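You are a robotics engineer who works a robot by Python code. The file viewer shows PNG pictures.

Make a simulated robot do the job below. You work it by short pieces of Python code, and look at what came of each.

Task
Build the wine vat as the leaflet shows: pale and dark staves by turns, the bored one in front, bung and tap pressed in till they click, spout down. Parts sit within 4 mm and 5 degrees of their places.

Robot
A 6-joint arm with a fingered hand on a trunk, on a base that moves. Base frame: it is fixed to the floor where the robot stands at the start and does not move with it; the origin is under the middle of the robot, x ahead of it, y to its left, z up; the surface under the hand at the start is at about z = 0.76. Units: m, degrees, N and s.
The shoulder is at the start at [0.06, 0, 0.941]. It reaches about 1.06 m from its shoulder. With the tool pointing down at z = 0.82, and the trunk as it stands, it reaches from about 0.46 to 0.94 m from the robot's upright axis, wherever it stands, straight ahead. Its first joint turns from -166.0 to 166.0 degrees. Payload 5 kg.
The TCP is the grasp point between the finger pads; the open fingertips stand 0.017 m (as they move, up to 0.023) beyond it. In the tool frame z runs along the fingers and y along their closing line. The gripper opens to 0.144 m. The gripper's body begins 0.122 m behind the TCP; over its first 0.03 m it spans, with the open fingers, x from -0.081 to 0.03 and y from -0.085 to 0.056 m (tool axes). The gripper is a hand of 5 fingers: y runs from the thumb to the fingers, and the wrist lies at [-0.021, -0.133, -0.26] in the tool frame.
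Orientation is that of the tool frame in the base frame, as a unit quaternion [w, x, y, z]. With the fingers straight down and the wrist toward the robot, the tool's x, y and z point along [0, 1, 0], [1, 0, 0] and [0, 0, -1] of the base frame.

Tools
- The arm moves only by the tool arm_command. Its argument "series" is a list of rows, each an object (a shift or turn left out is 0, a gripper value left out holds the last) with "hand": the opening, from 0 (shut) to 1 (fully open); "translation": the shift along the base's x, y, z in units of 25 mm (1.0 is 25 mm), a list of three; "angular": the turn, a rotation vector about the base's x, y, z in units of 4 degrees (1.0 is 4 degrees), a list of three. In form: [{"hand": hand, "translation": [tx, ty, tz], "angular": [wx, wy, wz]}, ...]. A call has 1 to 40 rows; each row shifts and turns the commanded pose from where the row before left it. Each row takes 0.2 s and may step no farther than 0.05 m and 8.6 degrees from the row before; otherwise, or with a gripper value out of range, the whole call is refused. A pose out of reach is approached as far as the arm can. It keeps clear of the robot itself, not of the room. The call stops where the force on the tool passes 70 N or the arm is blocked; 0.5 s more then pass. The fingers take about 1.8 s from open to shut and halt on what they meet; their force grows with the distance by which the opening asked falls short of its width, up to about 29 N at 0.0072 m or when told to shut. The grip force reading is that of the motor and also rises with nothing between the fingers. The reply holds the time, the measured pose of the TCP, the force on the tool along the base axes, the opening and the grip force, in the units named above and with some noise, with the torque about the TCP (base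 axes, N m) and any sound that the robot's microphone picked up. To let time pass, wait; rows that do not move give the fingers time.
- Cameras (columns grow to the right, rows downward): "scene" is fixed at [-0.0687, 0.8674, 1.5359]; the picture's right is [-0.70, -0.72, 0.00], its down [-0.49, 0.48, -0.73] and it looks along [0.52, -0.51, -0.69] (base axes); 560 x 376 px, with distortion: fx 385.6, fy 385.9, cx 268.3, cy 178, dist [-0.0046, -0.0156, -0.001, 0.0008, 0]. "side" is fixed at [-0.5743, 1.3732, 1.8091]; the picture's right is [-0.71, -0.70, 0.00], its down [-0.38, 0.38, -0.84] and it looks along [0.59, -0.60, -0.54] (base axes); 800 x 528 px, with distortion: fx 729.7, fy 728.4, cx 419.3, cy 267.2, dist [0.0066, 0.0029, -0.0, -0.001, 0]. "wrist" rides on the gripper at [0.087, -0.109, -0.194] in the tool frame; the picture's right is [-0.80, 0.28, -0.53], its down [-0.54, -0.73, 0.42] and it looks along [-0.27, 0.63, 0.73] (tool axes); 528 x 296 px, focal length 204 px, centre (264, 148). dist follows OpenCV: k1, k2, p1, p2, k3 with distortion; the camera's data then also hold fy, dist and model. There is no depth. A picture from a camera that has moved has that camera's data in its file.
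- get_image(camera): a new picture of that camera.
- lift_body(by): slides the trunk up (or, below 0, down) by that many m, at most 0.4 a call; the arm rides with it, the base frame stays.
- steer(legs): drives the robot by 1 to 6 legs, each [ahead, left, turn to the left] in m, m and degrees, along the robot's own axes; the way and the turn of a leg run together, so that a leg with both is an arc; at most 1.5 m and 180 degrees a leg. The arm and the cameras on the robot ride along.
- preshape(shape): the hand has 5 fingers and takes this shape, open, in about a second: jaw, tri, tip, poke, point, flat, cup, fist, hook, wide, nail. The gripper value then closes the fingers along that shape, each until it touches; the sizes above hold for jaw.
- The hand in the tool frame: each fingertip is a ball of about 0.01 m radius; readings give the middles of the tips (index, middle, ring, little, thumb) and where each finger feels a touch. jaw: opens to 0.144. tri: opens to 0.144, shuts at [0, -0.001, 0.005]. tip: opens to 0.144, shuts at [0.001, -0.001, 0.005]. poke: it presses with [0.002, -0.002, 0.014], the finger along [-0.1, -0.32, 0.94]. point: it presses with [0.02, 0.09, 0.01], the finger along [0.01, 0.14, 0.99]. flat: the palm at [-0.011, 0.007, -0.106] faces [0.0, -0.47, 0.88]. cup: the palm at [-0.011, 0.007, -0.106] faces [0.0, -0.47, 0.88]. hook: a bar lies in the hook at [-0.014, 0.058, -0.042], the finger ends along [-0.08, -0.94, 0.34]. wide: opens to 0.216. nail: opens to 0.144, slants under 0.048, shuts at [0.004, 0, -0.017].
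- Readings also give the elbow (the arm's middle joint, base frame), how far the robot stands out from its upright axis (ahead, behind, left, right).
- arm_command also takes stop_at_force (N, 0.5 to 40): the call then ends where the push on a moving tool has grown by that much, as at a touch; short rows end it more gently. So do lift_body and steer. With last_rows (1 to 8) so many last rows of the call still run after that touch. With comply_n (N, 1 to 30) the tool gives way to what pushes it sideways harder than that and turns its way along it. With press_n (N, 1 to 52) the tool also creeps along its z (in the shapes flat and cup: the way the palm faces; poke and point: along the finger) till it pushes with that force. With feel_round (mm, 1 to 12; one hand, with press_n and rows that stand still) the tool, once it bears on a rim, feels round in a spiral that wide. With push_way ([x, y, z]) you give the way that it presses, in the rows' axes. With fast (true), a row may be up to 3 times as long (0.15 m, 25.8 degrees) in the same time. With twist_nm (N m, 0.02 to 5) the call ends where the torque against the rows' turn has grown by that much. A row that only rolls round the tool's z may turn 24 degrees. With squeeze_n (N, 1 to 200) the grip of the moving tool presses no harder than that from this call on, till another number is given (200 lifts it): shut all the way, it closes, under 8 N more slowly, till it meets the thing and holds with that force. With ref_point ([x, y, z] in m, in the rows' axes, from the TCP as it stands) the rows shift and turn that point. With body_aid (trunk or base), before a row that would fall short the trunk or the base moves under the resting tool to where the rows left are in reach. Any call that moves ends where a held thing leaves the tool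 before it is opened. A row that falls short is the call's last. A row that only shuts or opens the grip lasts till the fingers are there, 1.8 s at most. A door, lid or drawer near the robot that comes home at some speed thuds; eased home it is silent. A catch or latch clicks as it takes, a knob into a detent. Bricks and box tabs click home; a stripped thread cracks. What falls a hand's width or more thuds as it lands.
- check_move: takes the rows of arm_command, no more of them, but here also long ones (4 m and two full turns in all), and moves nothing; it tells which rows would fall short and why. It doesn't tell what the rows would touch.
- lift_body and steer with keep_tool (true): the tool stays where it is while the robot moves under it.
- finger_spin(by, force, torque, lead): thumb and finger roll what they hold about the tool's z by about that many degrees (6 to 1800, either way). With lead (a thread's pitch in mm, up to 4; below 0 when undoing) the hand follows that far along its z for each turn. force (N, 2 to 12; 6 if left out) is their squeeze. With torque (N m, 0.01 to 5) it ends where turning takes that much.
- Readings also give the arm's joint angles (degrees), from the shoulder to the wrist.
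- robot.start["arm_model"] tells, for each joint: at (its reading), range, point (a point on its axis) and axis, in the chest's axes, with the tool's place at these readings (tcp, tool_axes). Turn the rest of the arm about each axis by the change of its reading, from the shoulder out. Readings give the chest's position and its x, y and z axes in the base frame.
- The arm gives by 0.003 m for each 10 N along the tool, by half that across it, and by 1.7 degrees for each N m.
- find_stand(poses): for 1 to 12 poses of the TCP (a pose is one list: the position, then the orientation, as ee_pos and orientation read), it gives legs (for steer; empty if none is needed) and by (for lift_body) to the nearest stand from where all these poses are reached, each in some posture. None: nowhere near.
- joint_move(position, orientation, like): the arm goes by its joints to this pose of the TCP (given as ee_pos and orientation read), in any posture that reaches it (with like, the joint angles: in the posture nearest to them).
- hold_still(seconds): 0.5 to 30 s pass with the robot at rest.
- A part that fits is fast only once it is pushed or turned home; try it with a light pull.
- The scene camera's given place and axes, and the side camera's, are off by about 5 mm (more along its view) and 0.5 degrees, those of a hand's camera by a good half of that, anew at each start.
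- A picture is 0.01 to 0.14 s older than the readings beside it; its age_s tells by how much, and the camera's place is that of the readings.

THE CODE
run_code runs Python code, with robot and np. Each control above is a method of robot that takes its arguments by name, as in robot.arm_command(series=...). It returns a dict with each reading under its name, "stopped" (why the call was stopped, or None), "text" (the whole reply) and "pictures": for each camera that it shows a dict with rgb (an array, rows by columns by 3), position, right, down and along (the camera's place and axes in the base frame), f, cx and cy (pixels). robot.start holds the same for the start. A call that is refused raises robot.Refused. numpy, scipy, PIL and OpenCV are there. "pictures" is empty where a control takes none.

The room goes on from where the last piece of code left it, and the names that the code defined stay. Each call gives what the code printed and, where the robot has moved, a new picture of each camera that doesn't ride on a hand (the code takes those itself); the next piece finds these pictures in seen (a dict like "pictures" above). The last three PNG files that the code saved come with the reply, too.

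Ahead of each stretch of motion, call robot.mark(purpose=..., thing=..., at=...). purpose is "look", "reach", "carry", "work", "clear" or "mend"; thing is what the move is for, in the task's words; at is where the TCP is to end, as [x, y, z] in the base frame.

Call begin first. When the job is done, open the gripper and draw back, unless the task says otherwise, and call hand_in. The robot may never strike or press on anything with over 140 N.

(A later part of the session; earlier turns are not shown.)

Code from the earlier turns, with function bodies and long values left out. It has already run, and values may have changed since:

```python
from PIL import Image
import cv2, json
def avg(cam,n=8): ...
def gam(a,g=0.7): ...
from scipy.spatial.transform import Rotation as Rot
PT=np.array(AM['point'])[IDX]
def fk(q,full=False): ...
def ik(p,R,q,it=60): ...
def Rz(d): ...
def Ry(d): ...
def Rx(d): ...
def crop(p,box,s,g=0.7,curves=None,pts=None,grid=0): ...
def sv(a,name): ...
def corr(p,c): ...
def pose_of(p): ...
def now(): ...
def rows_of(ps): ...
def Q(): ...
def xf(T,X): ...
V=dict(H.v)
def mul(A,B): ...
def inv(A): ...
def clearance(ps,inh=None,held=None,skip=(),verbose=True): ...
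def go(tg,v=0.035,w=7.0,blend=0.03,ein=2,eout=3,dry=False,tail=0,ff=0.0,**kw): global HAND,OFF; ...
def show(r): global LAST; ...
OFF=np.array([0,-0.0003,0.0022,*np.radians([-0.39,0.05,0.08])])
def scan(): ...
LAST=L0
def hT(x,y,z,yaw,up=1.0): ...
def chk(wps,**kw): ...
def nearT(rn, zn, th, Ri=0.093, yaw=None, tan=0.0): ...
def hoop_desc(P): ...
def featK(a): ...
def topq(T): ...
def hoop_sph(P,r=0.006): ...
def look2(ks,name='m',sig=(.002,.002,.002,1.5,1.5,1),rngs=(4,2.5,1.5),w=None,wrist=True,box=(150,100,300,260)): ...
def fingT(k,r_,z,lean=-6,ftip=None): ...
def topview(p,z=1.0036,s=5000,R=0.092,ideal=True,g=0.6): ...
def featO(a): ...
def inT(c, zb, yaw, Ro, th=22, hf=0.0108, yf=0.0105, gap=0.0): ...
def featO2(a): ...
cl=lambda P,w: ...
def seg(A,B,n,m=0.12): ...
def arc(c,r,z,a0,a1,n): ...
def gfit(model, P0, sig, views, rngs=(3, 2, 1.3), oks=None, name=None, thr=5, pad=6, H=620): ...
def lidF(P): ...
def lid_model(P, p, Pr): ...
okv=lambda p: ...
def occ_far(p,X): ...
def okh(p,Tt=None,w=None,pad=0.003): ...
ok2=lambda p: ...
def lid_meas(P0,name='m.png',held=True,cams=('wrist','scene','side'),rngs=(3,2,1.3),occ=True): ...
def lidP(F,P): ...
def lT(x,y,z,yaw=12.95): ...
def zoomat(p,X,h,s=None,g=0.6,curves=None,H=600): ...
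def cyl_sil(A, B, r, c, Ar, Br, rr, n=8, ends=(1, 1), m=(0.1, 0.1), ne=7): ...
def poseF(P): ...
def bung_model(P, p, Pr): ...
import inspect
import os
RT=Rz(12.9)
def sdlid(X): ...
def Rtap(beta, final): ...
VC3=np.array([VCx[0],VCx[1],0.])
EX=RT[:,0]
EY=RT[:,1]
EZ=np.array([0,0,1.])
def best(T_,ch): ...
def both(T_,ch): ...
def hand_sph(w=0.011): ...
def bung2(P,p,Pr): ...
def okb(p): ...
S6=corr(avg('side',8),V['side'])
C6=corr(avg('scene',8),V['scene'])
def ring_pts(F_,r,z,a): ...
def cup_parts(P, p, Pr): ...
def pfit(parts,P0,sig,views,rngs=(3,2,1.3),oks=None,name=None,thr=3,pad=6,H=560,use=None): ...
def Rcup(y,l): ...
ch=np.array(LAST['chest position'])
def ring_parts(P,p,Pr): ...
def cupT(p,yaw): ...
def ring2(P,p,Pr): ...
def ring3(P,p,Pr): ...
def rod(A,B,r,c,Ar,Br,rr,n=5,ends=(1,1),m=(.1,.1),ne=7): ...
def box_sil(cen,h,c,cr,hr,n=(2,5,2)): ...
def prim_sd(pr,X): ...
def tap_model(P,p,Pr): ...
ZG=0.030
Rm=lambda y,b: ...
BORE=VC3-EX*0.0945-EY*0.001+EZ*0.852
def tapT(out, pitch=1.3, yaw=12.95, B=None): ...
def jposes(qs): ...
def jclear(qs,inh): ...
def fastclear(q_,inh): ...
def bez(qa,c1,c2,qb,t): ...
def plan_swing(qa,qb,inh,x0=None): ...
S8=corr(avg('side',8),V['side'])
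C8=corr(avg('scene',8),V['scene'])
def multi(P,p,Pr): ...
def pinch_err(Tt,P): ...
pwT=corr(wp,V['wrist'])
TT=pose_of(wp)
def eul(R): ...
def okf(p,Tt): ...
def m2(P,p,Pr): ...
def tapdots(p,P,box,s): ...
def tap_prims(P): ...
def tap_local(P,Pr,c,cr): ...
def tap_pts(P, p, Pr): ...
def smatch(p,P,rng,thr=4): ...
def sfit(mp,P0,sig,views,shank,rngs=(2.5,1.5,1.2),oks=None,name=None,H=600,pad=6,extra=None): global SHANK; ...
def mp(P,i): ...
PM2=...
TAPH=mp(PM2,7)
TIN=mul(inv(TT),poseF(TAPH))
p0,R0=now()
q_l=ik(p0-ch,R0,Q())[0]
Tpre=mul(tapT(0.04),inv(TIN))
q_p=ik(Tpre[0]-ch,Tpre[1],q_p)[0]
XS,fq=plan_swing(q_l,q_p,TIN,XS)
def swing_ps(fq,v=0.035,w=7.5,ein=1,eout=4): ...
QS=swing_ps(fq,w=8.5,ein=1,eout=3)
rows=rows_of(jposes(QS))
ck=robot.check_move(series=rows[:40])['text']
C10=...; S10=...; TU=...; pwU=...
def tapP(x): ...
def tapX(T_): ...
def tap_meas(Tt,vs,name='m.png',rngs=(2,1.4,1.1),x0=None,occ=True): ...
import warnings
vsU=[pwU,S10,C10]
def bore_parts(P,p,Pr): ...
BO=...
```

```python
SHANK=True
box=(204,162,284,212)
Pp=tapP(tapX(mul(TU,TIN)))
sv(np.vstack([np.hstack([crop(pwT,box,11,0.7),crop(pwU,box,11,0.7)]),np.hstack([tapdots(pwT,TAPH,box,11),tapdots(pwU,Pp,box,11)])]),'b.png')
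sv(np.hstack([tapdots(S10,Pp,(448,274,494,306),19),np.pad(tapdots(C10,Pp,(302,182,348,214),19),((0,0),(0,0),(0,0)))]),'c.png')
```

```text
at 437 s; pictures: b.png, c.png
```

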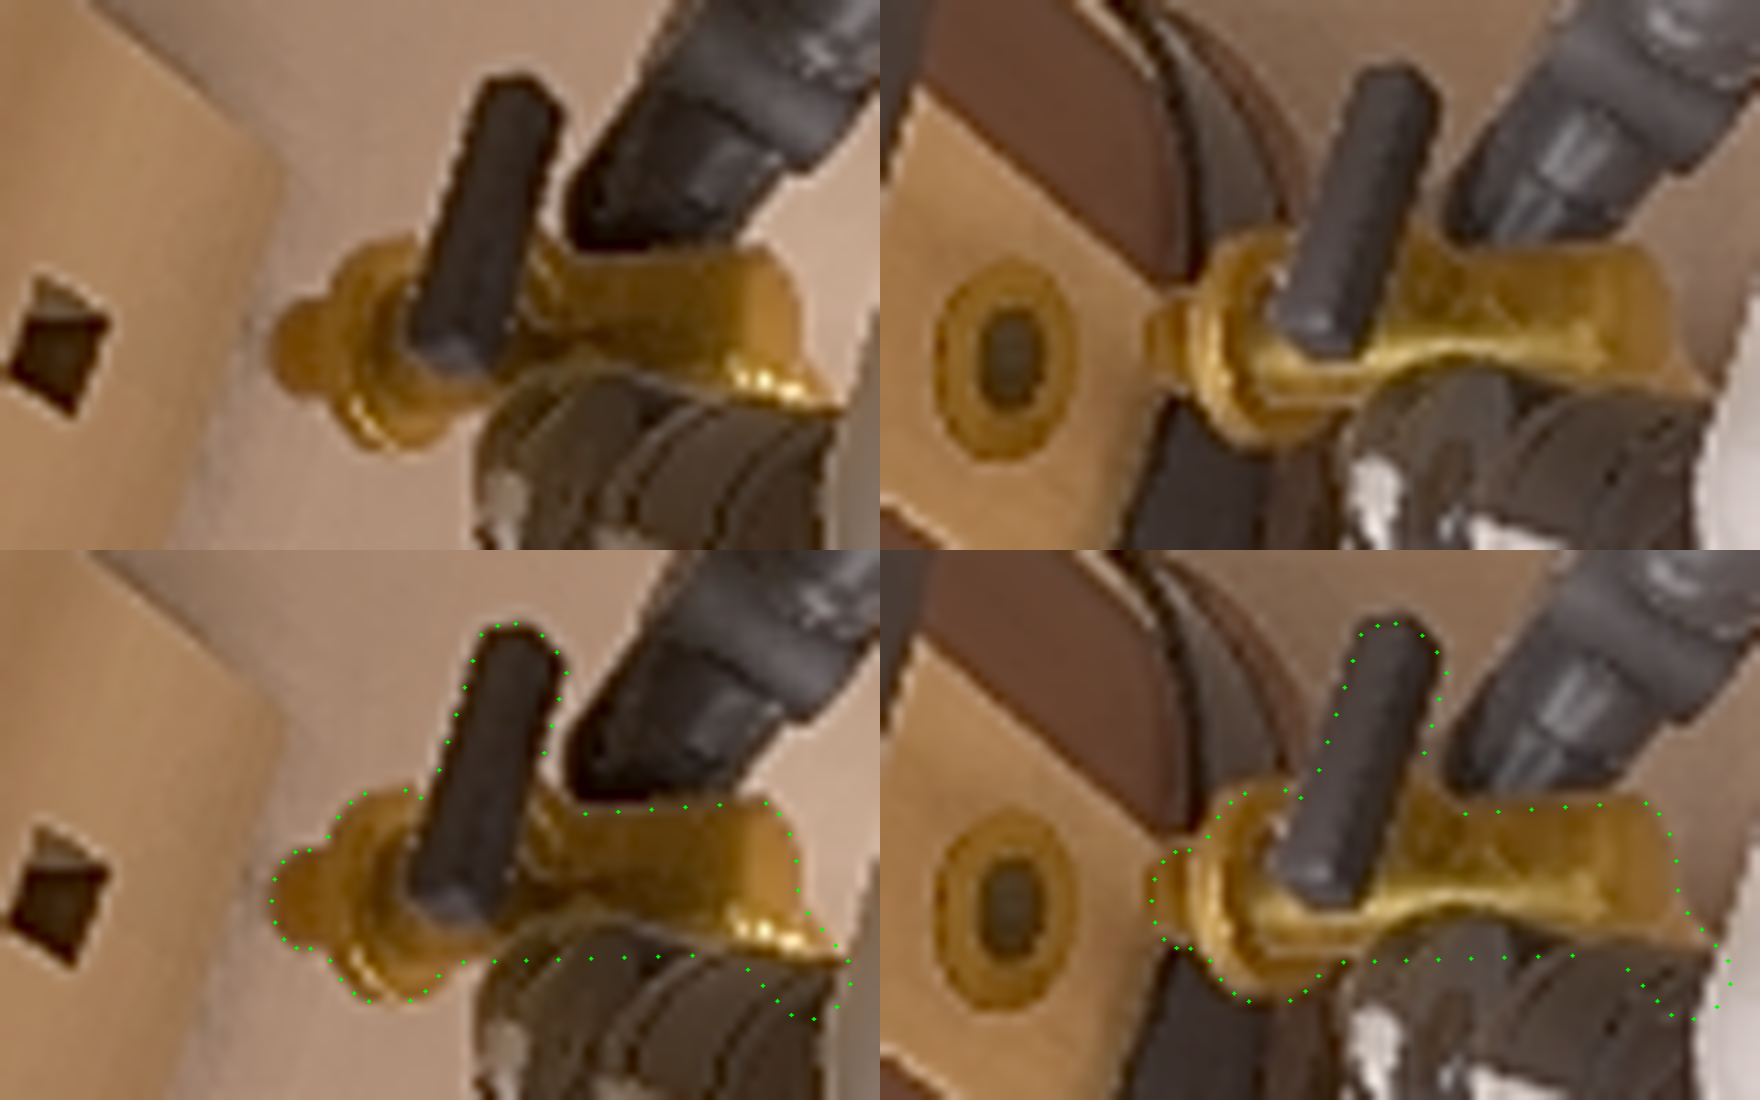

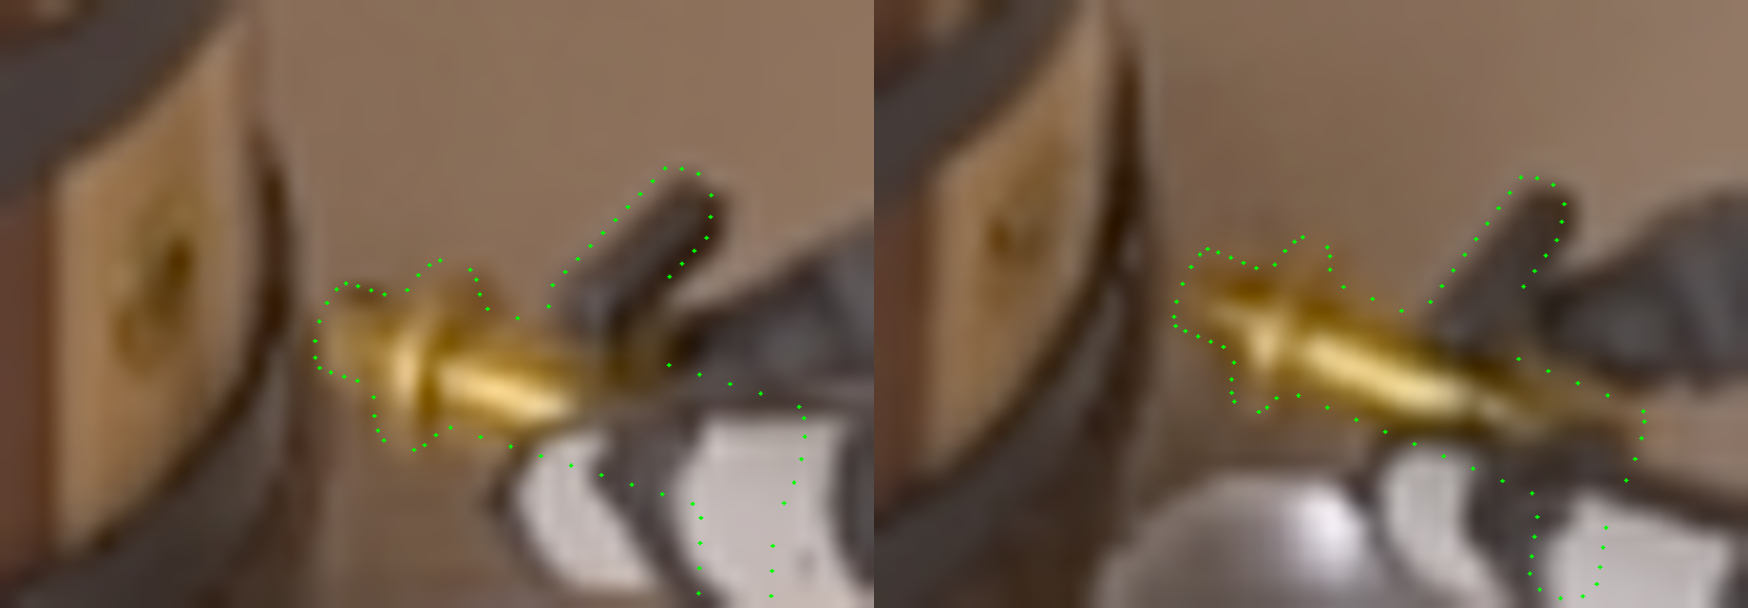

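```python
def tap_m6(x,p,xr): return tap_model(tapP(x),p,tapP(xr))
def rel_meas(Tt,vs,x0,B0,sgrot=(1e-4,1e-4,1e-4),name='m.png',rngs=(1.6,1.2,1.0),bvs=None):
    global SHANK
    SHANK=True;A=[];b=[];ims=[];out=[]
    for i,p in enumerate(vs):
        x_=gfit(tap_m6,x0[i],[.002,.002,.002,*(sgrot if i==0 else (1e-4,)*3)],[p],rngs=rngs,oks=[okf(p,Tt)],thr=4,name='t%d.png'%i,H=450,pad=5)
        pb=p if (bvs is None or bvs[i] is None) else bvs[i]
        Tp=poseF(tapP(x_));oc=lambda X,p=p,Tp=Tp:np.min([[prim_sd(pr,xf(inv(Tp),X+(p['position']-X)*t)) for pr in tap_prims(TAPH)] for t in np.linspace(0,0.06,24)/np.linalg.norm(p['position']-Tp[0])],axis=(0,1))>0.0015
        Bf=pfit(bore_parts,B0[i],[.002,.002,.002,1e-3,1e-3,1e-6,1e-6],[pb],rngs=rngs,use=[None if i==0 else [0]],thr=3,name='u%d.png'%i,H=450,oks=[oc if pb is p else None])
        tip=xf(Tp,np.array([[0,0,-TAPH[20]]]))[0];d=Bf[:3]-tip;u_=(Bf[:3]+tip)/2-p['position'];D=np.linalg.norm(u_);u_/=D;w_=p['f']/D/0.3
        Pm=np.eye(3)-np.outer(u_,u_);A.append(Pm*w_);b.append(Pm@d*w_);out.append((x_,Bf));print('  view',i,'tip->bore (ex,ey,z) mm',np.round(RT.T@d*1000,1))
        ims+=[np.array(Image.open('t%d.png'%i)),np.array(Image.open('u%d.png'%i))];os.remove('t%d.png'%i);os.remove('u%d.png'%i)
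    A=np.vstack(A);b=np.concatenate(b);d=np.linalg.lstsq(A,b,rcond=None)[0];C=RT.T@np.linalg.inv(A.T@A)@RT
    print('tip->bore mm',np.round(RT.T@d*1000,2),'sd',np.round(np.sqrt(np.diag(C))*1000,2),'chi',np.round(A@d-b,1))
    r1=np.hstack(ims[0::2]);r2=np.hstack(ims[1::2]);w_=max(r1.shape[1],r2.shape[1]);sv(np.vstack([np.pad(a,((0,0),(0,w_-a.shape[1]),(0,0))) for a in (r1,r2)]),name)
    return d,out
x0=tapX(mul(TU,TIN));xs=[x0+np.r_[0.0005,-0.0006,0.0003,0,0,0],x0+np.r_[-.0012,-.001,-.0012,0,0,0],x0+np.r_[-.0012,-.001,-.0012,0,0,0]]
BO[5:7]=[.0118,.0058]
dU,oU=rel_meas(TU,vsU,xs,[BO]*3,sgrot=(1,1,2))
```

```text
[ 0.311   0.3156  0.8551 13.889   0.7384  0.334 ] [(56, 0.37)]
[ 0.3428  0.326   0.8568 12.95    2.7     0.0118  0.0058] [(36, 0.23)]
  view 0 tip->bore (ex,ey,z) mm [21.9  2.8  1.8]
[ 0.3091  0.3154  0.8529 13.2102  1.3949 -0.1734] [(46, 0.39)]
[ 0.343   0.3266  0.8548 12.95    2.7     0.0118  0.0058] [(22, 0.33)]
  view 1 tip->bore (ex,ey,z) mm [24.1  3.3  2.2]
[ 0.3096  0.3136  0.8537 13.2102  1.3949 -0.1734] [(51, 0.54)]
[ 0.3432  0.3267  0.855  12.95    2.7     0.0118  0.0058] [(24, 0.14)]
  view 2 tip->bore (ex,ey,z) mm [24.3  5.3  1.6]
tip->bore mm [25.45  0.91 -1.4 ] sd [0.81 0.76 0.97] chi [ 0.5  0.2  0.4 -0.7  0.9 -1.7 -0.1 -1.3  1. ]
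at 437 s; pictures: m.png
```

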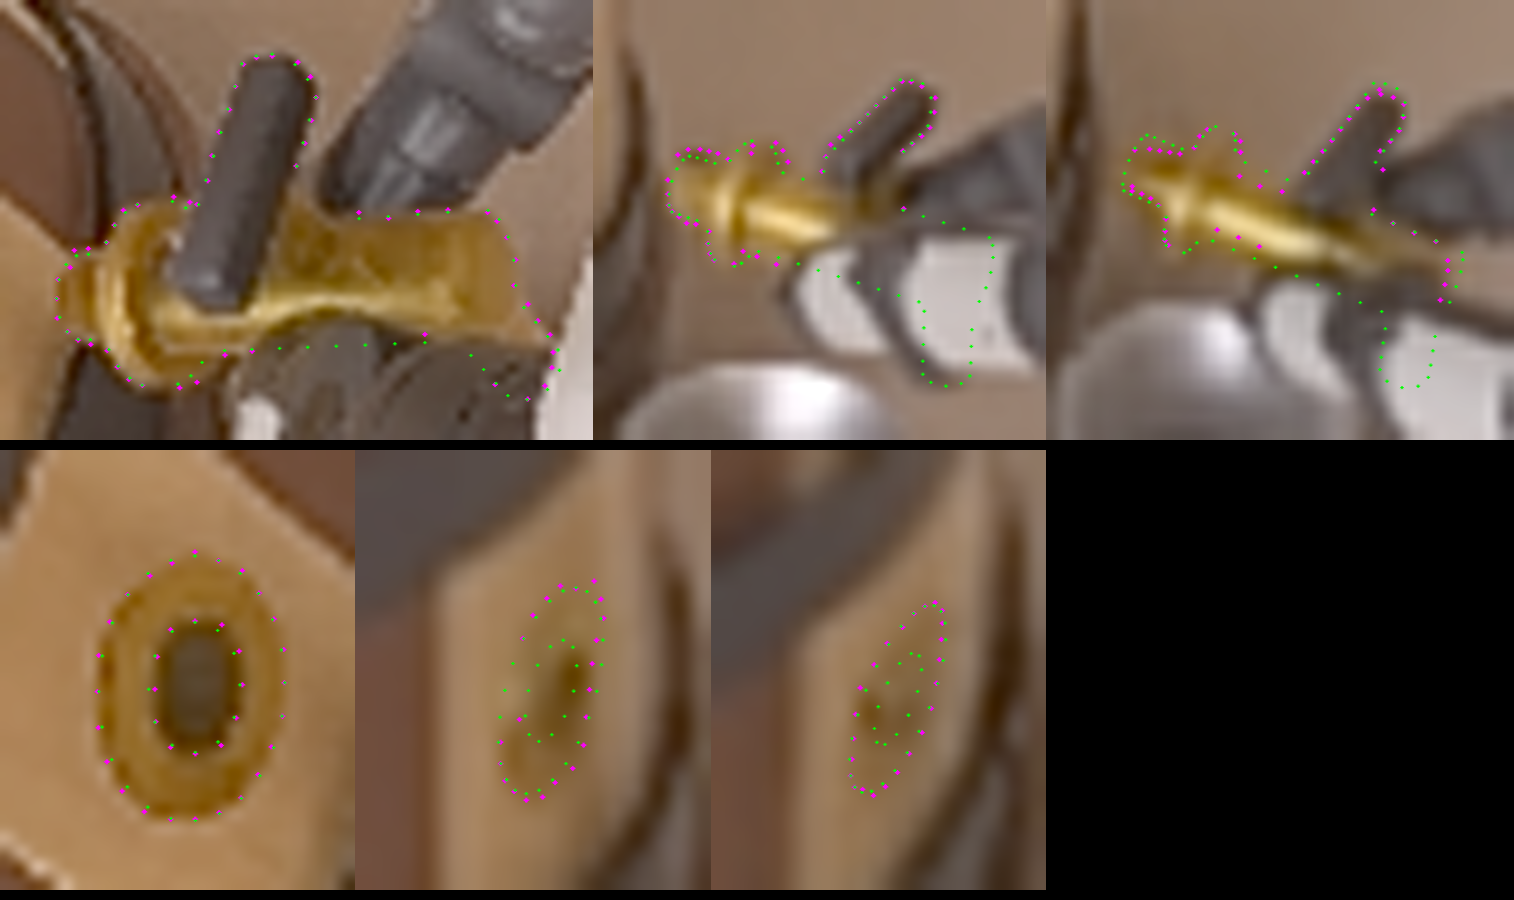

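```python
xU=oU[0][0].copy();xU[3:]=(xU[3:]+x0[3:])/2
TIN=mul(inv(TU),poseF(tapP(xU)))
tip=xf(mul(TU,TIN),np.array([[0,0,-TAPH[20]]]))[0]
BW=tip+RT@np.array([0.0245,0.0014,-0.0006]);print(BW)
Tg=mul(tapT(TAPH[20]+0.003,pitch=2.0,B=BW),inv(TIN))
r=go([Tg],v=0.008,ein=1,eout=2)
def look3():
    wp=avg('wrist',10);return pose_of(wp),[corr(wp,V['wrist']),corr(avg('side',8),V['side']),corr(avg('scene',8),V['scene'])]
TV,vsV=look3()
sv(np.hstack([zoomat(p,BW-EX*0.012,0.035,H=600) for p in vsV]),'c.png')
x0=tapX(mul(TV,TIN));print(np.round(x0,4))
B_=BO.copy();B_[:3]=BW+OFF[:3]*0.5
dV,oV=rel_meas(TV,vsV,[x0,x0+np.r_[-.0012,-.0005,-.0012,0,0,0],x0+np.r_[-.0012,-.0005,-.0012,0,0,0]],[B_,BO,BO],sgrot=(1,1,2),bvs=[None,S10,C10])
```

```text
[0.3456 0.3251 0.8543]
t=438.1  ee_pos=[0.2957, 0.3127, 0.8516] contact=[-0.6, 0.1, -0.6] ft_torq=[-0.03, 0.0, -0.03] gripper=0.0182 finger_=22.1 joint a=[-92.2, 31.3, 0.0, 128.4, -77.1, 88.9, -150.2]
   touch: [[0.003, 0.0078, 0.0036], -, -, -, [0.0023, -0.0079, 0.0034]]
   off target mm [-1.  -0.7 -2.8] deg [ 0.2  -0.09 -0.27]
[ 0.3307  0.321   0.8521 12.6899  1.8646  0.1756]
[ 0.3315  0.3207  0.8512 13.0045  1.2126  1.5815] [(56, 0.45)]
[ 0.344   0.3252  0.8541 12.95    2.7     0.0118  0.0058] [(25, 0.37)]
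  view 0 tip->bore (ex,ey,z) mm [1.8 1.5 3.1]
[ 0.3294  0.3202  0.8511 12.6899  1.8646  0.1756] [(47, 0.42)]
[ 0.343   0.3266  0.8548 12.95    2.7     0.0118  0.0058] [(22, 0.33)]
  view 1 tip->bore (ex,ey,z) mm [3.3 3.3 4.1]
[ 0.3297  0.32    0.8514 12.6899  1.8646  0.1756] [(51, 0.39)]
[ 0.3432  0.3267  0.855  12.95    2.7     0.0118  0.0058] [(24, 0.14)]
  view 2 tip->bore (ex,ey,z) mm [3.3 3.6 4.1]
tip->bore mm [ 4.83 -0.35  0.17] sd [0.85 0.84 1.08] chi [ 0.6  0.   0.6 -1.   0.3 -1.2 -0.1 -0.3  0.2]
at 438 s; pictures: scene, side, c.png, m.png
```

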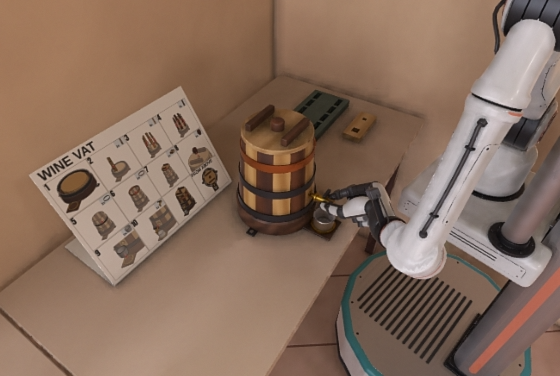

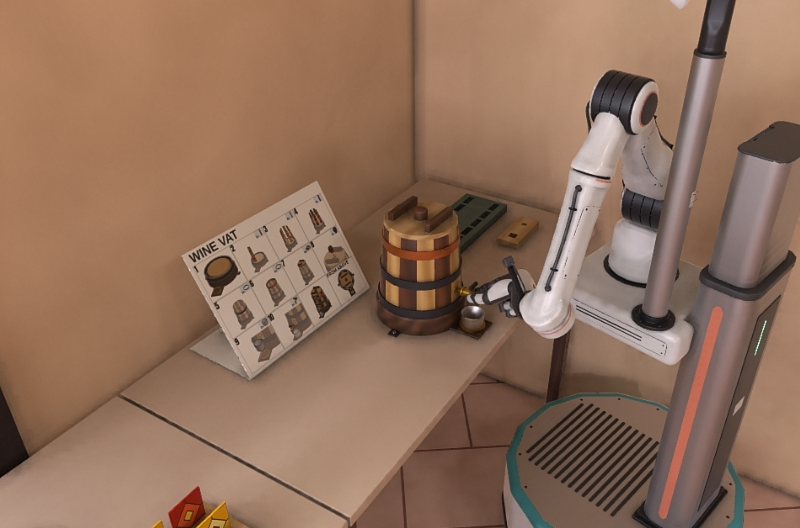

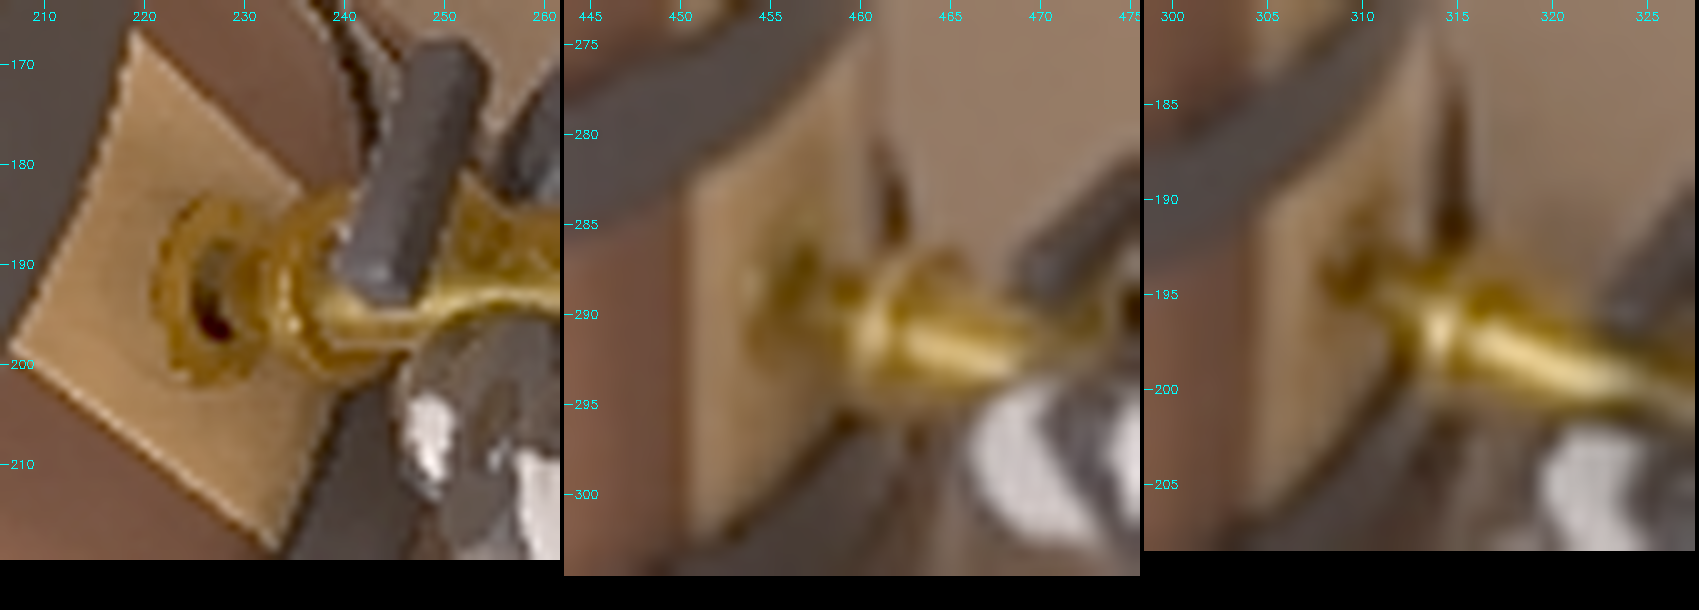

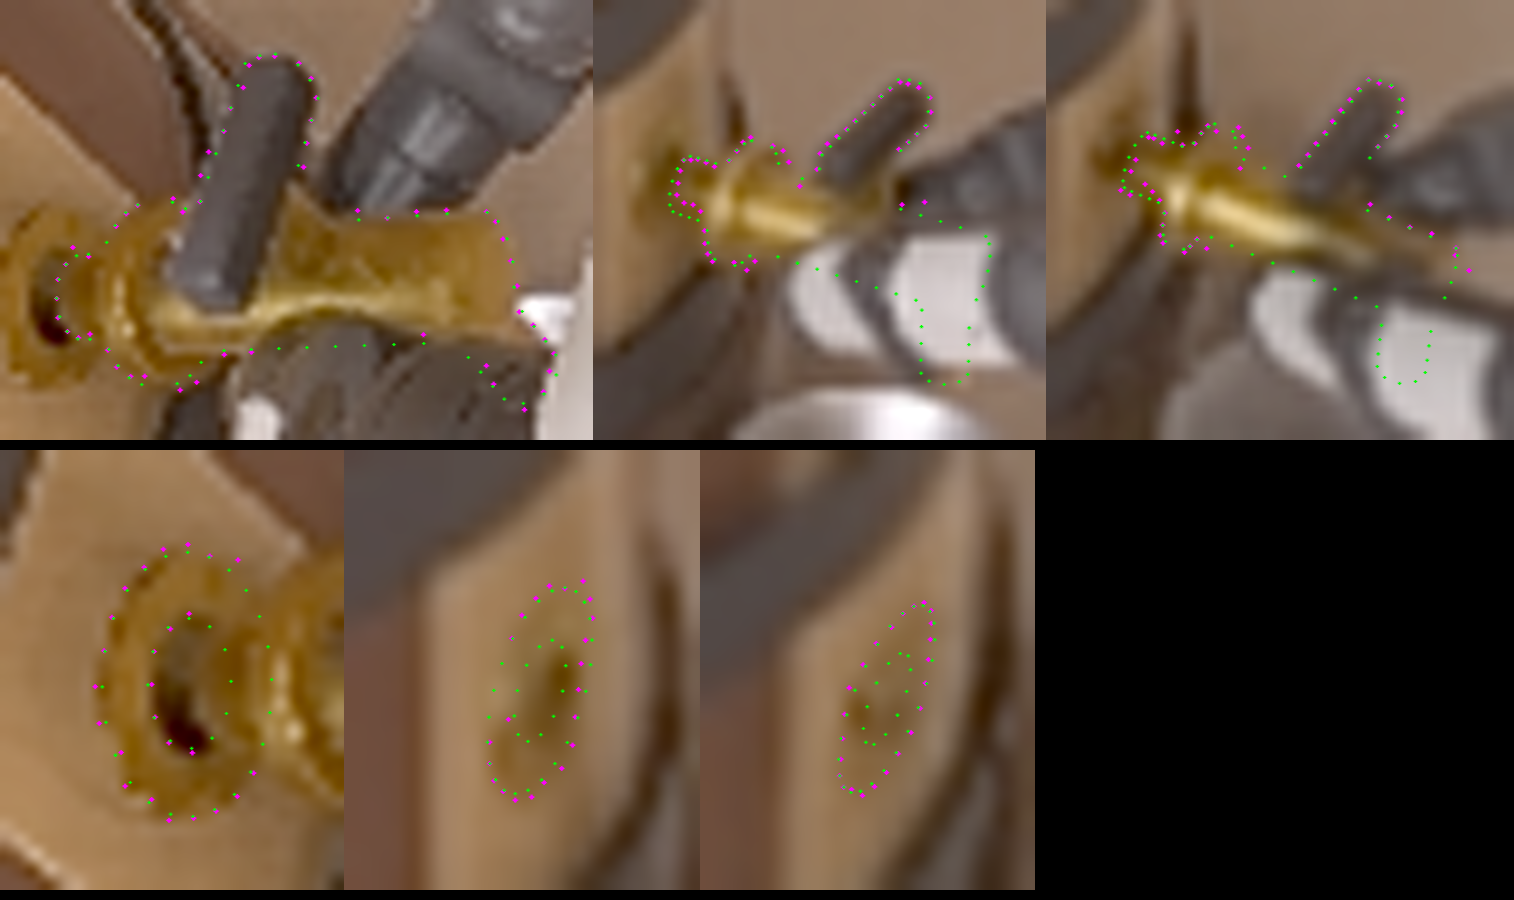

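```python
AX=Rz(12.95)@Ry(2.0)@np.array([1,0,0.])
robot.mark(purpose='work',thing='tap',at=[float(a) for a in TV[0]+AX*0.0155])
rows=[{'hand':0.0,'translation':((AX*0.0015+EZ*0.0009)/0.025).tolist()}]+[{'hand':0.0,'translation':(AX*0.002/0.025).tolist()}]*8
r=robot.arm_command(series=rows,stop_at_force=4);show(r);print(r['text'].split('\n')[-1])
TW,vsW=look3();print(RT.T@(TW[0]-TV[0])*1000)
sv(np.hstack([zoomat(p,BW-EX*0.012,0.035,H=600) for p in vsW]),'c.png')
```

```text
t=440.6 STOP:stopped in row 9: the force on the tool changed by as much as was aske ee_pos=[0.3106, 0.3165, 0.852] contact=[0.3, 1.4, -1.3] ft_torq=[0.03, -0.02, 0.04] gripper=0.0184 finger_=22.0 joint a=[-90.2, 31.4, 0.0, 128.0, -78.8, 88.4, -150.6]
   touch: [[0.0024, 0.0078, 0.0035], -, -, -, [0.0018, -0.0075, 0.0038]] | heard: snap
stopped in row 9: the force on the tool changed by as much as was asked; the commanded pose now lies on the row's line, as far along as the tool got
[13.5946 -0.1979  0.1803]
at 441 s; pictures: scene, side, c.png
```

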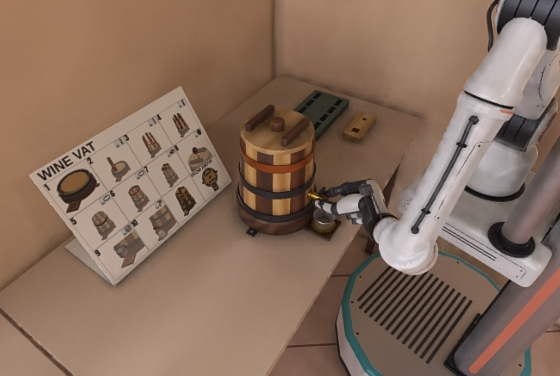

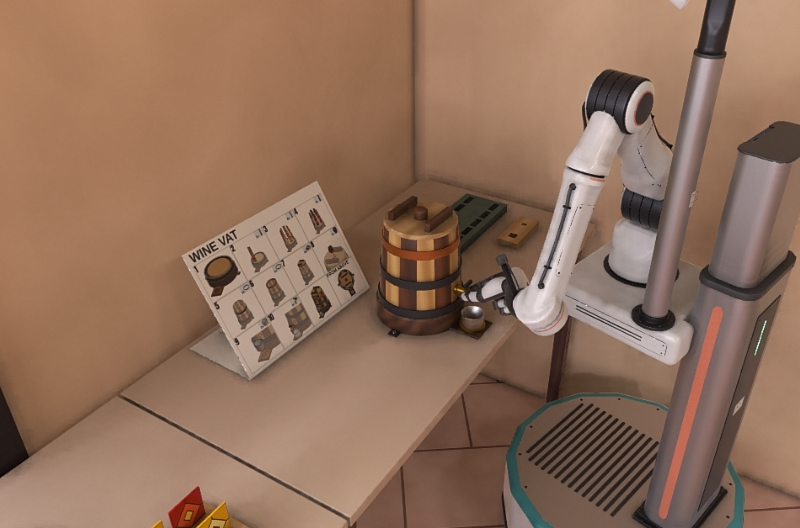

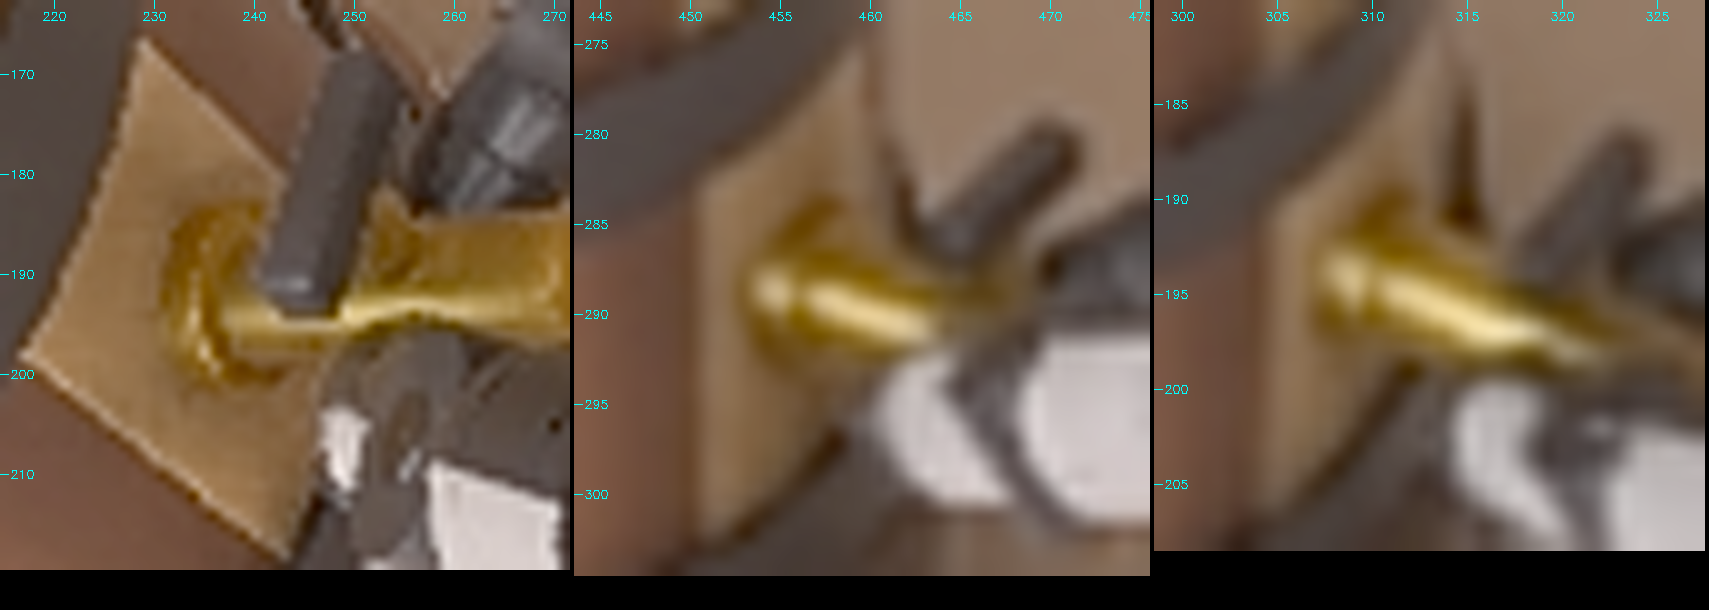

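```python
rows=[{'hand':0.0,'translation':(-AX*0.0015/0.025).tolist()}]*2+[{'hand':0.0}]*3
r=robot.arm_command(series=rows,stop_at_force=7);show(r)
TX_,vsX=look3();print(RT.T@(TX_[0]-TW[0])*1000)
sv(np.hstack([zoomat(p,BW-EX*0.012,0.035,H=600) for p in vsX]),'c.png')
```

```text
t=441.8  ee_pos=[0.3083, 0.316, 0.8531] contact=[4.4, 1.2, -1.3] ft_torq=[0.03, 0.02, 0.07] gripper=0.0179 finger_=21.9 joint a=[-90.4, 31.4, 0.0, 128.1, -78.6, 88.4, -150.5]
   mean force: [3.65, 1.35, -2.24] | touch: [[0.0036, 0.0077, 0.0035], -, -, -, [0.0016, -0.0084, 0.0029]]
[-0.8798 -0.0343 -0.0574]
at 442 s; pictures: scene, side, c.png
```

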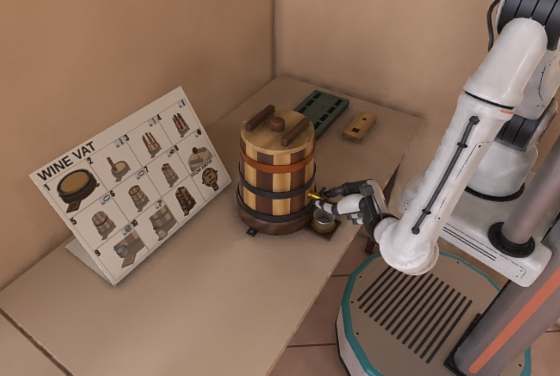

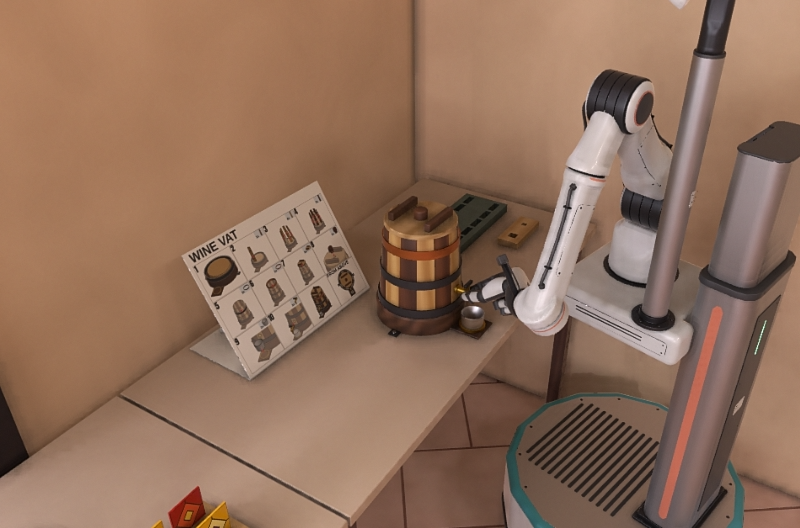

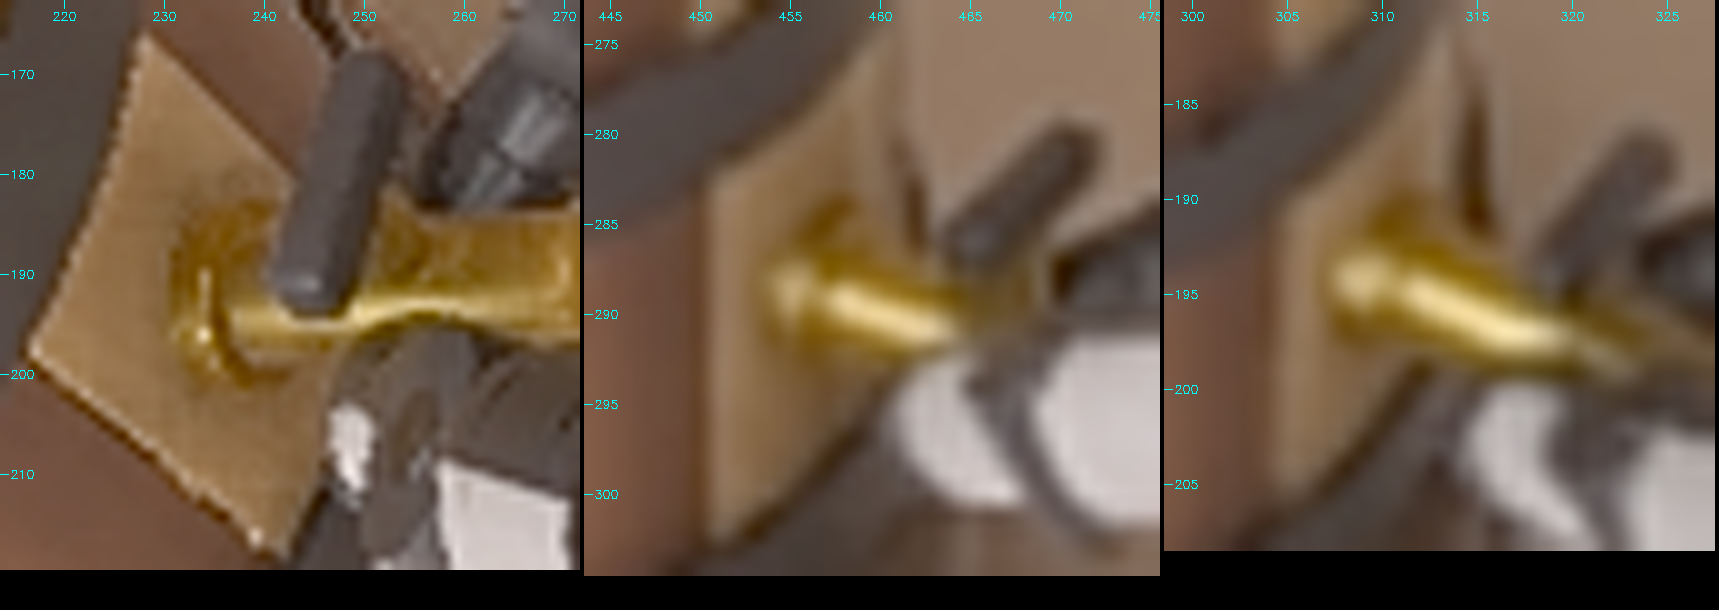

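```python
p0,R0=now();HAND=0.32
WO=[(p0-EX*0.045+EZ*0.018,R0,0.4),(p0-EX*0.095-EY*0.035+EZ*0.075,R0,0.7)]
ps=chk(WO,blend=0.025,v=0.03);clearance(ps,skip=('tap',));HAND=0.0
Xf=tap_meas(TX_,vsX[:1],name=None)
gfit(tap_m6,tapX(mul(TX_,TIN)),[.002,.002,.002,2,2,4],vsX,rngs=(1.6,1.2,1),oks=[okf(p,TX_) for p in vsX],thr=4,name='m.png')
```

```text
Traceback (most recent call last):
  File "code13", line 56, in simq
    o=track([(a[0],a[1]) for a in ps],Q() if q is None else q,np.array(LAST['chest position']) if chest is None else chest)
  File "code6", line 16, in track
    q,e,s=ik(p-chest,R,q); pp,RR,pts,axs=fk(q,True)
          ~~^^^^^^^^^^^^^
  File "code4", line 21, in ik
    pp,RR,pts,axs=fk(q,True)
                  ~~^^^^^^^^
  File "code4", line 13, in fk
    pts.append(R@PT[i]+t);axs.append(R@AX[i])
                                     ~^~~~~~
ValueError: matmul: Input operand 1 does not have enough dimensions (has 0, gufunc core with signature (n?,k),(k,m?)->(n?,m?) requires 1)
at 442 s; pictures: none, as the robot has not moved
```

```python
AXT=Rz(12.95)@Ry(2.0)@np.array([1,0,0.])
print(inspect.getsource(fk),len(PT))
_a=np.array(robot.start['arm_model']['axis'])
AX=_a[[0,1,3,4,5,6]] if len(PT)==6 else _a
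AX=AX/np.maximum(np.linalg.norm(AX,axis=1),1e-9)[:,None]
print(fk(Q())[0]+np.array(LAST['chest position']),LAST['ee_pos'])
p0,R0=now();HAND=0.32
WO=[(p0-EX*0.045+EZ*0.018,R0,0.4),(p0-EX*0.095-EY*0.035+EZ*0.075,R0,0.7)]
ps=chk(WO,blend=0.025,v=0.03);clearance(ps,skip=('tap',));HAND=0.0
Xf=tap_meas(TX_,vsX[:1],name=None)
_=gfit(tap_m6,tapX(mul(TX_,TIN)),[.002,.002,.002,2,2,4],vsX,rngs=(1.6,1.2,1),oks=[okf(p,TX_) for p in vsX],thr=4,name='m.png')
```

```text
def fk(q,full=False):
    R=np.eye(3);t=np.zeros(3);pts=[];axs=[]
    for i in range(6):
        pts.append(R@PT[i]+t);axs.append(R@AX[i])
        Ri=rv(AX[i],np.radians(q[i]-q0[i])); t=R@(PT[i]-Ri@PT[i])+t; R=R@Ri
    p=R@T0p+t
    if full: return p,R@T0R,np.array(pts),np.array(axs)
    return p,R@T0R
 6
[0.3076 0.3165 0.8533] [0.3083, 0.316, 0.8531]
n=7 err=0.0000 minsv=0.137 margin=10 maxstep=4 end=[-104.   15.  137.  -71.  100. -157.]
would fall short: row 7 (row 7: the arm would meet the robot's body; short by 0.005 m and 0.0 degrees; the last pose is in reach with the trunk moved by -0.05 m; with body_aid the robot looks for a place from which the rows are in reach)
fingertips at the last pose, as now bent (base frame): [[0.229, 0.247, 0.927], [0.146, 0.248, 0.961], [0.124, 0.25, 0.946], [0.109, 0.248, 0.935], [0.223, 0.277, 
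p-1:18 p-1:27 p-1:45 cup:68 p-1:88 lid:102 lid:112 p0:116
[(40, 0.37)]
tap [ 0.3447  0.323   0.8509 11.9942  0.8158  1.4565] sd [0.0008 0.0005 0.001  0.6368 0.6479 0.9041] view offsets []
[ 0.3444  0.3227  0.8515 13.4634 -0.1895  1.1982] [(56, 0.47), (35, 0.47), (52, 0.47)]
at 442 s; pictures: scene, side, m.png
```

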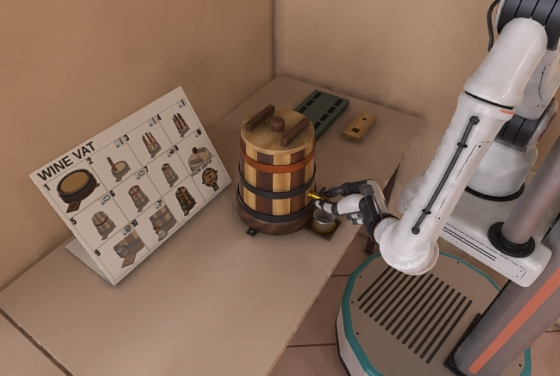

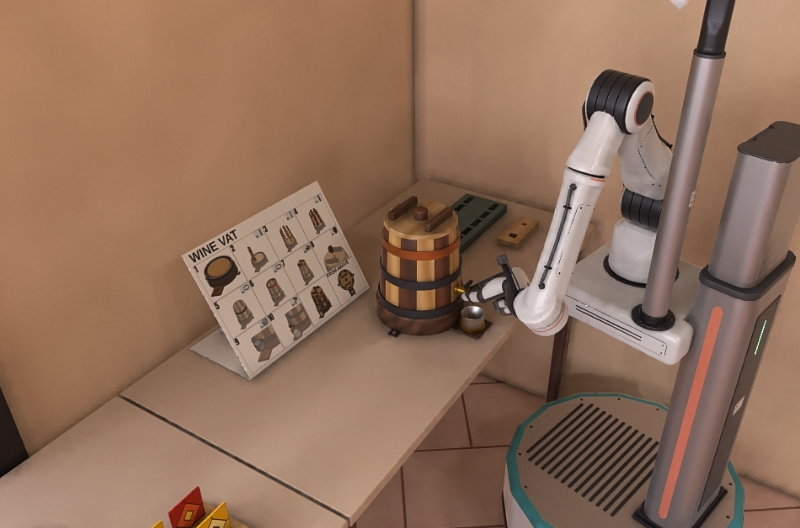

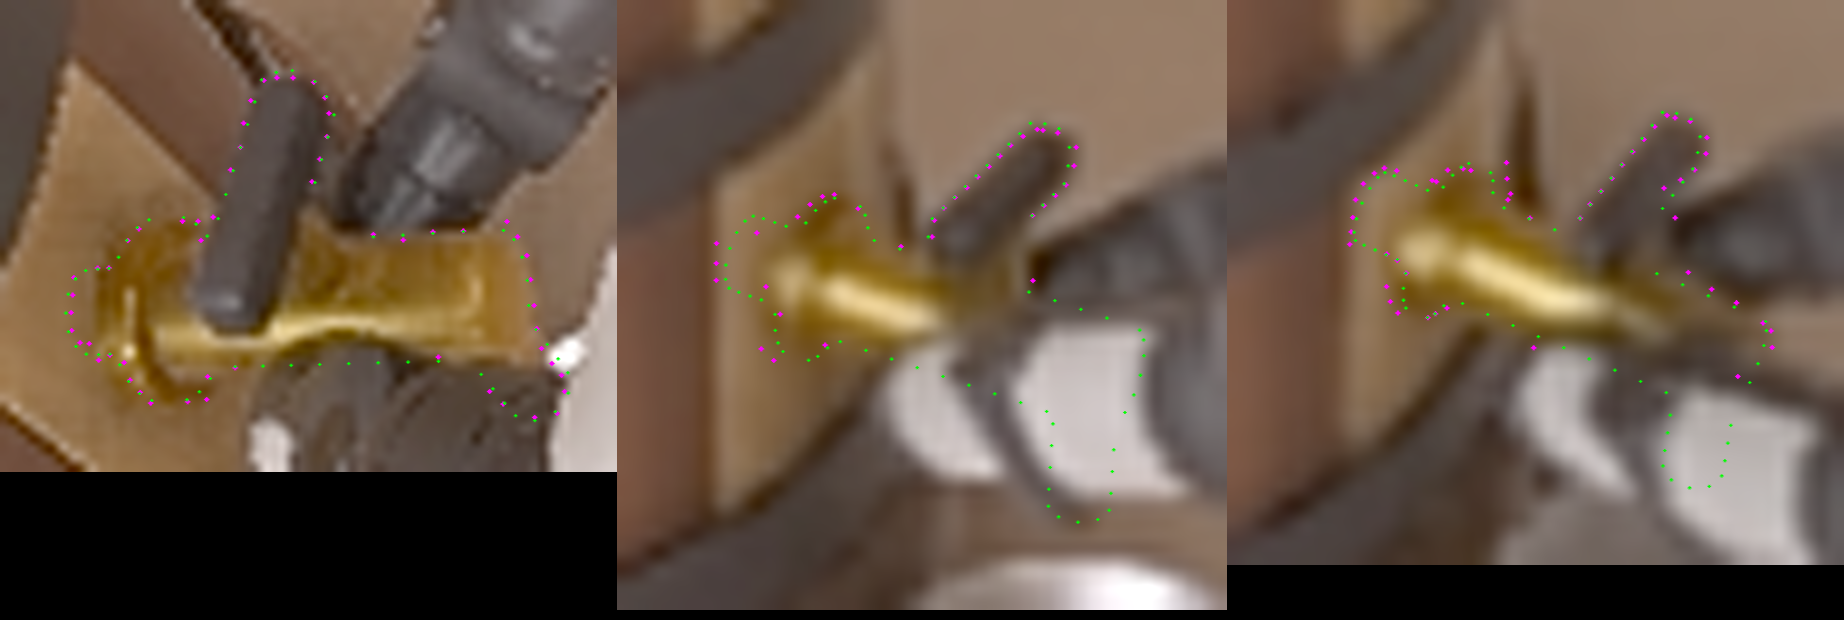

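```python
HAND=0.32
WO=[(p0-EX*0.04+EZ*0.018,Rz(-2)@R0,0.4),(p0-EX*0.095-EY*0.03+EZ*0.07,Rz(-22)@R0,0.75)]
ps=chk(WO,blend=0.025,v=0.03);clearance(ps,skip=('tap',));HAND=0.0
Tt_=poseF(tapP(Xf[:6]));print([round(1000*float(min((prim_sd(pr,xf(inv(Tt_),xf(a,hand_sph(a[2]*0.144)[:,:3])))-hand_sph(a[2]*0.144)[:,3]).min() for pr in tap_prims(TAPH)))) for a in ps])
```

```text
n=7 err=0.0000 minsv=0.135 margin=12 maxstep=6 end=[ -95.   25.  123.  -65.  111. -160.]
every row is in reach
fingertips at the last pose, as now bent (base frame): [[0.222, 0.25, 0.922], [0.145, 0.283, 0.956], [0.126, 0.292, 0.941], [0.112, 0.296, 0.93], [0.228, 0.28, 0.924]]
p-1:18 p-1:26 p-1:43 p-1:63 p-1:77 lid:85 lid:91 p0:93
[13, 13, 20, 36, 51, 62, 69, 73]
at 442 s; pictures: scene, side
```

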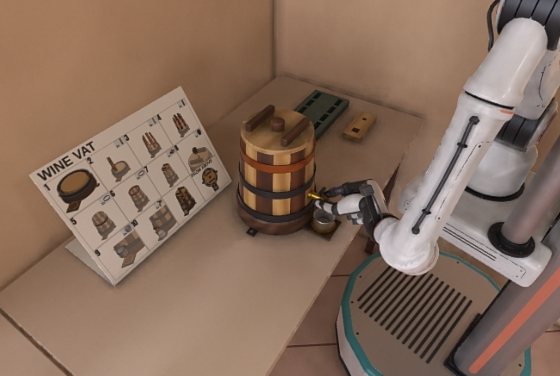

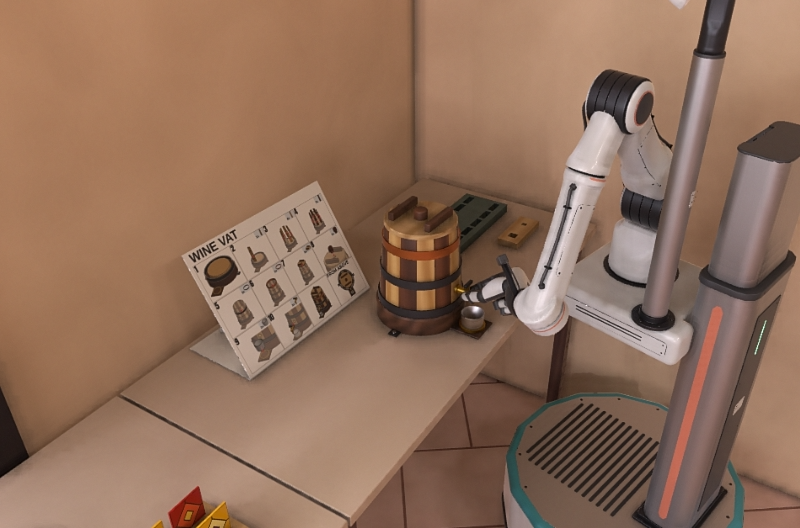

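```python
pe=p0-EX*0.11-EY*0.035+EZ*0.085
robot.mark(purpose='clear',thing='tap',at=[float(a) for a in pe])
HAND=0.32
WO=[(p0-EX*0.04+EZ*0.018,Rz(-2)@R0,0.42),(pe,Rz(-26)@R0,0.9)]
ps=go(WO,dry=True,blend=0.025,v=0.03);ck=robot.check_move(series=rows_of(ps))['text'];print(ck[:60]);clearance(ps,skip=('tap',))
if ck.startswith('every row'):
    r=robot.arm_command(series=[{'hand':0.0,'translation':(AXT*0.0025/0.025).tolist()},{'hand':0.32}]);show(r)
    r=go(WO,blend=0.025,v=0.03)
TZ,vsZ=look3()
sv(cv2.resize(gam(vsZ[0]['rgb'],0.7),None,fx=3,fy=3,interpolation=cv2.INTER_CUBIC),'w.png')
sv(np.hstack([zoomat(p,VC3+[-0.03,0,0.89],0.19,H=900) for p in vsZ[1:]]),'c.png')
```

```text
n=8 err=0.0000 minsv=0.132 margin=11 maxstep=6 end=[ -95.   23.  122.  -64.  115. -161.]
every row is in reach
fingertips at the last pose, as now be
p-1:18 p-1:27 p-1:44 p-1:64 p-1:77 lid:87 p-1:94 p-1:98 p-1:100
t=443.7  ee_pos=[0.3089, 0.3166, 0.8516] contact=[-0.3, -0.5, -1.2] ft_torq=[0.01, -0.01, 0.0] gripper=0.0479 finger_=0.0 joint a=[-90.2, 31.6, 0.0, 128.0, -78.7, 88.4, -150.5]
t=445.8  ee_pos=[0.2086, 0.2612, 0.9387] contact=[0.2, 0.0, -0.1] ft_torq=[-0.01, 0.0, 0.0] gripper=0.1208 finger_=0.1 joint a=[-95.4, 23.3, 0.0, 121.5, -63.6, 115.2, -160.7]
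   off target mm [-1.2  1.9  0.6] deg [0.33 0.07 0.32]
at 446 s; pictures: scene, side, w.png, c.png
```

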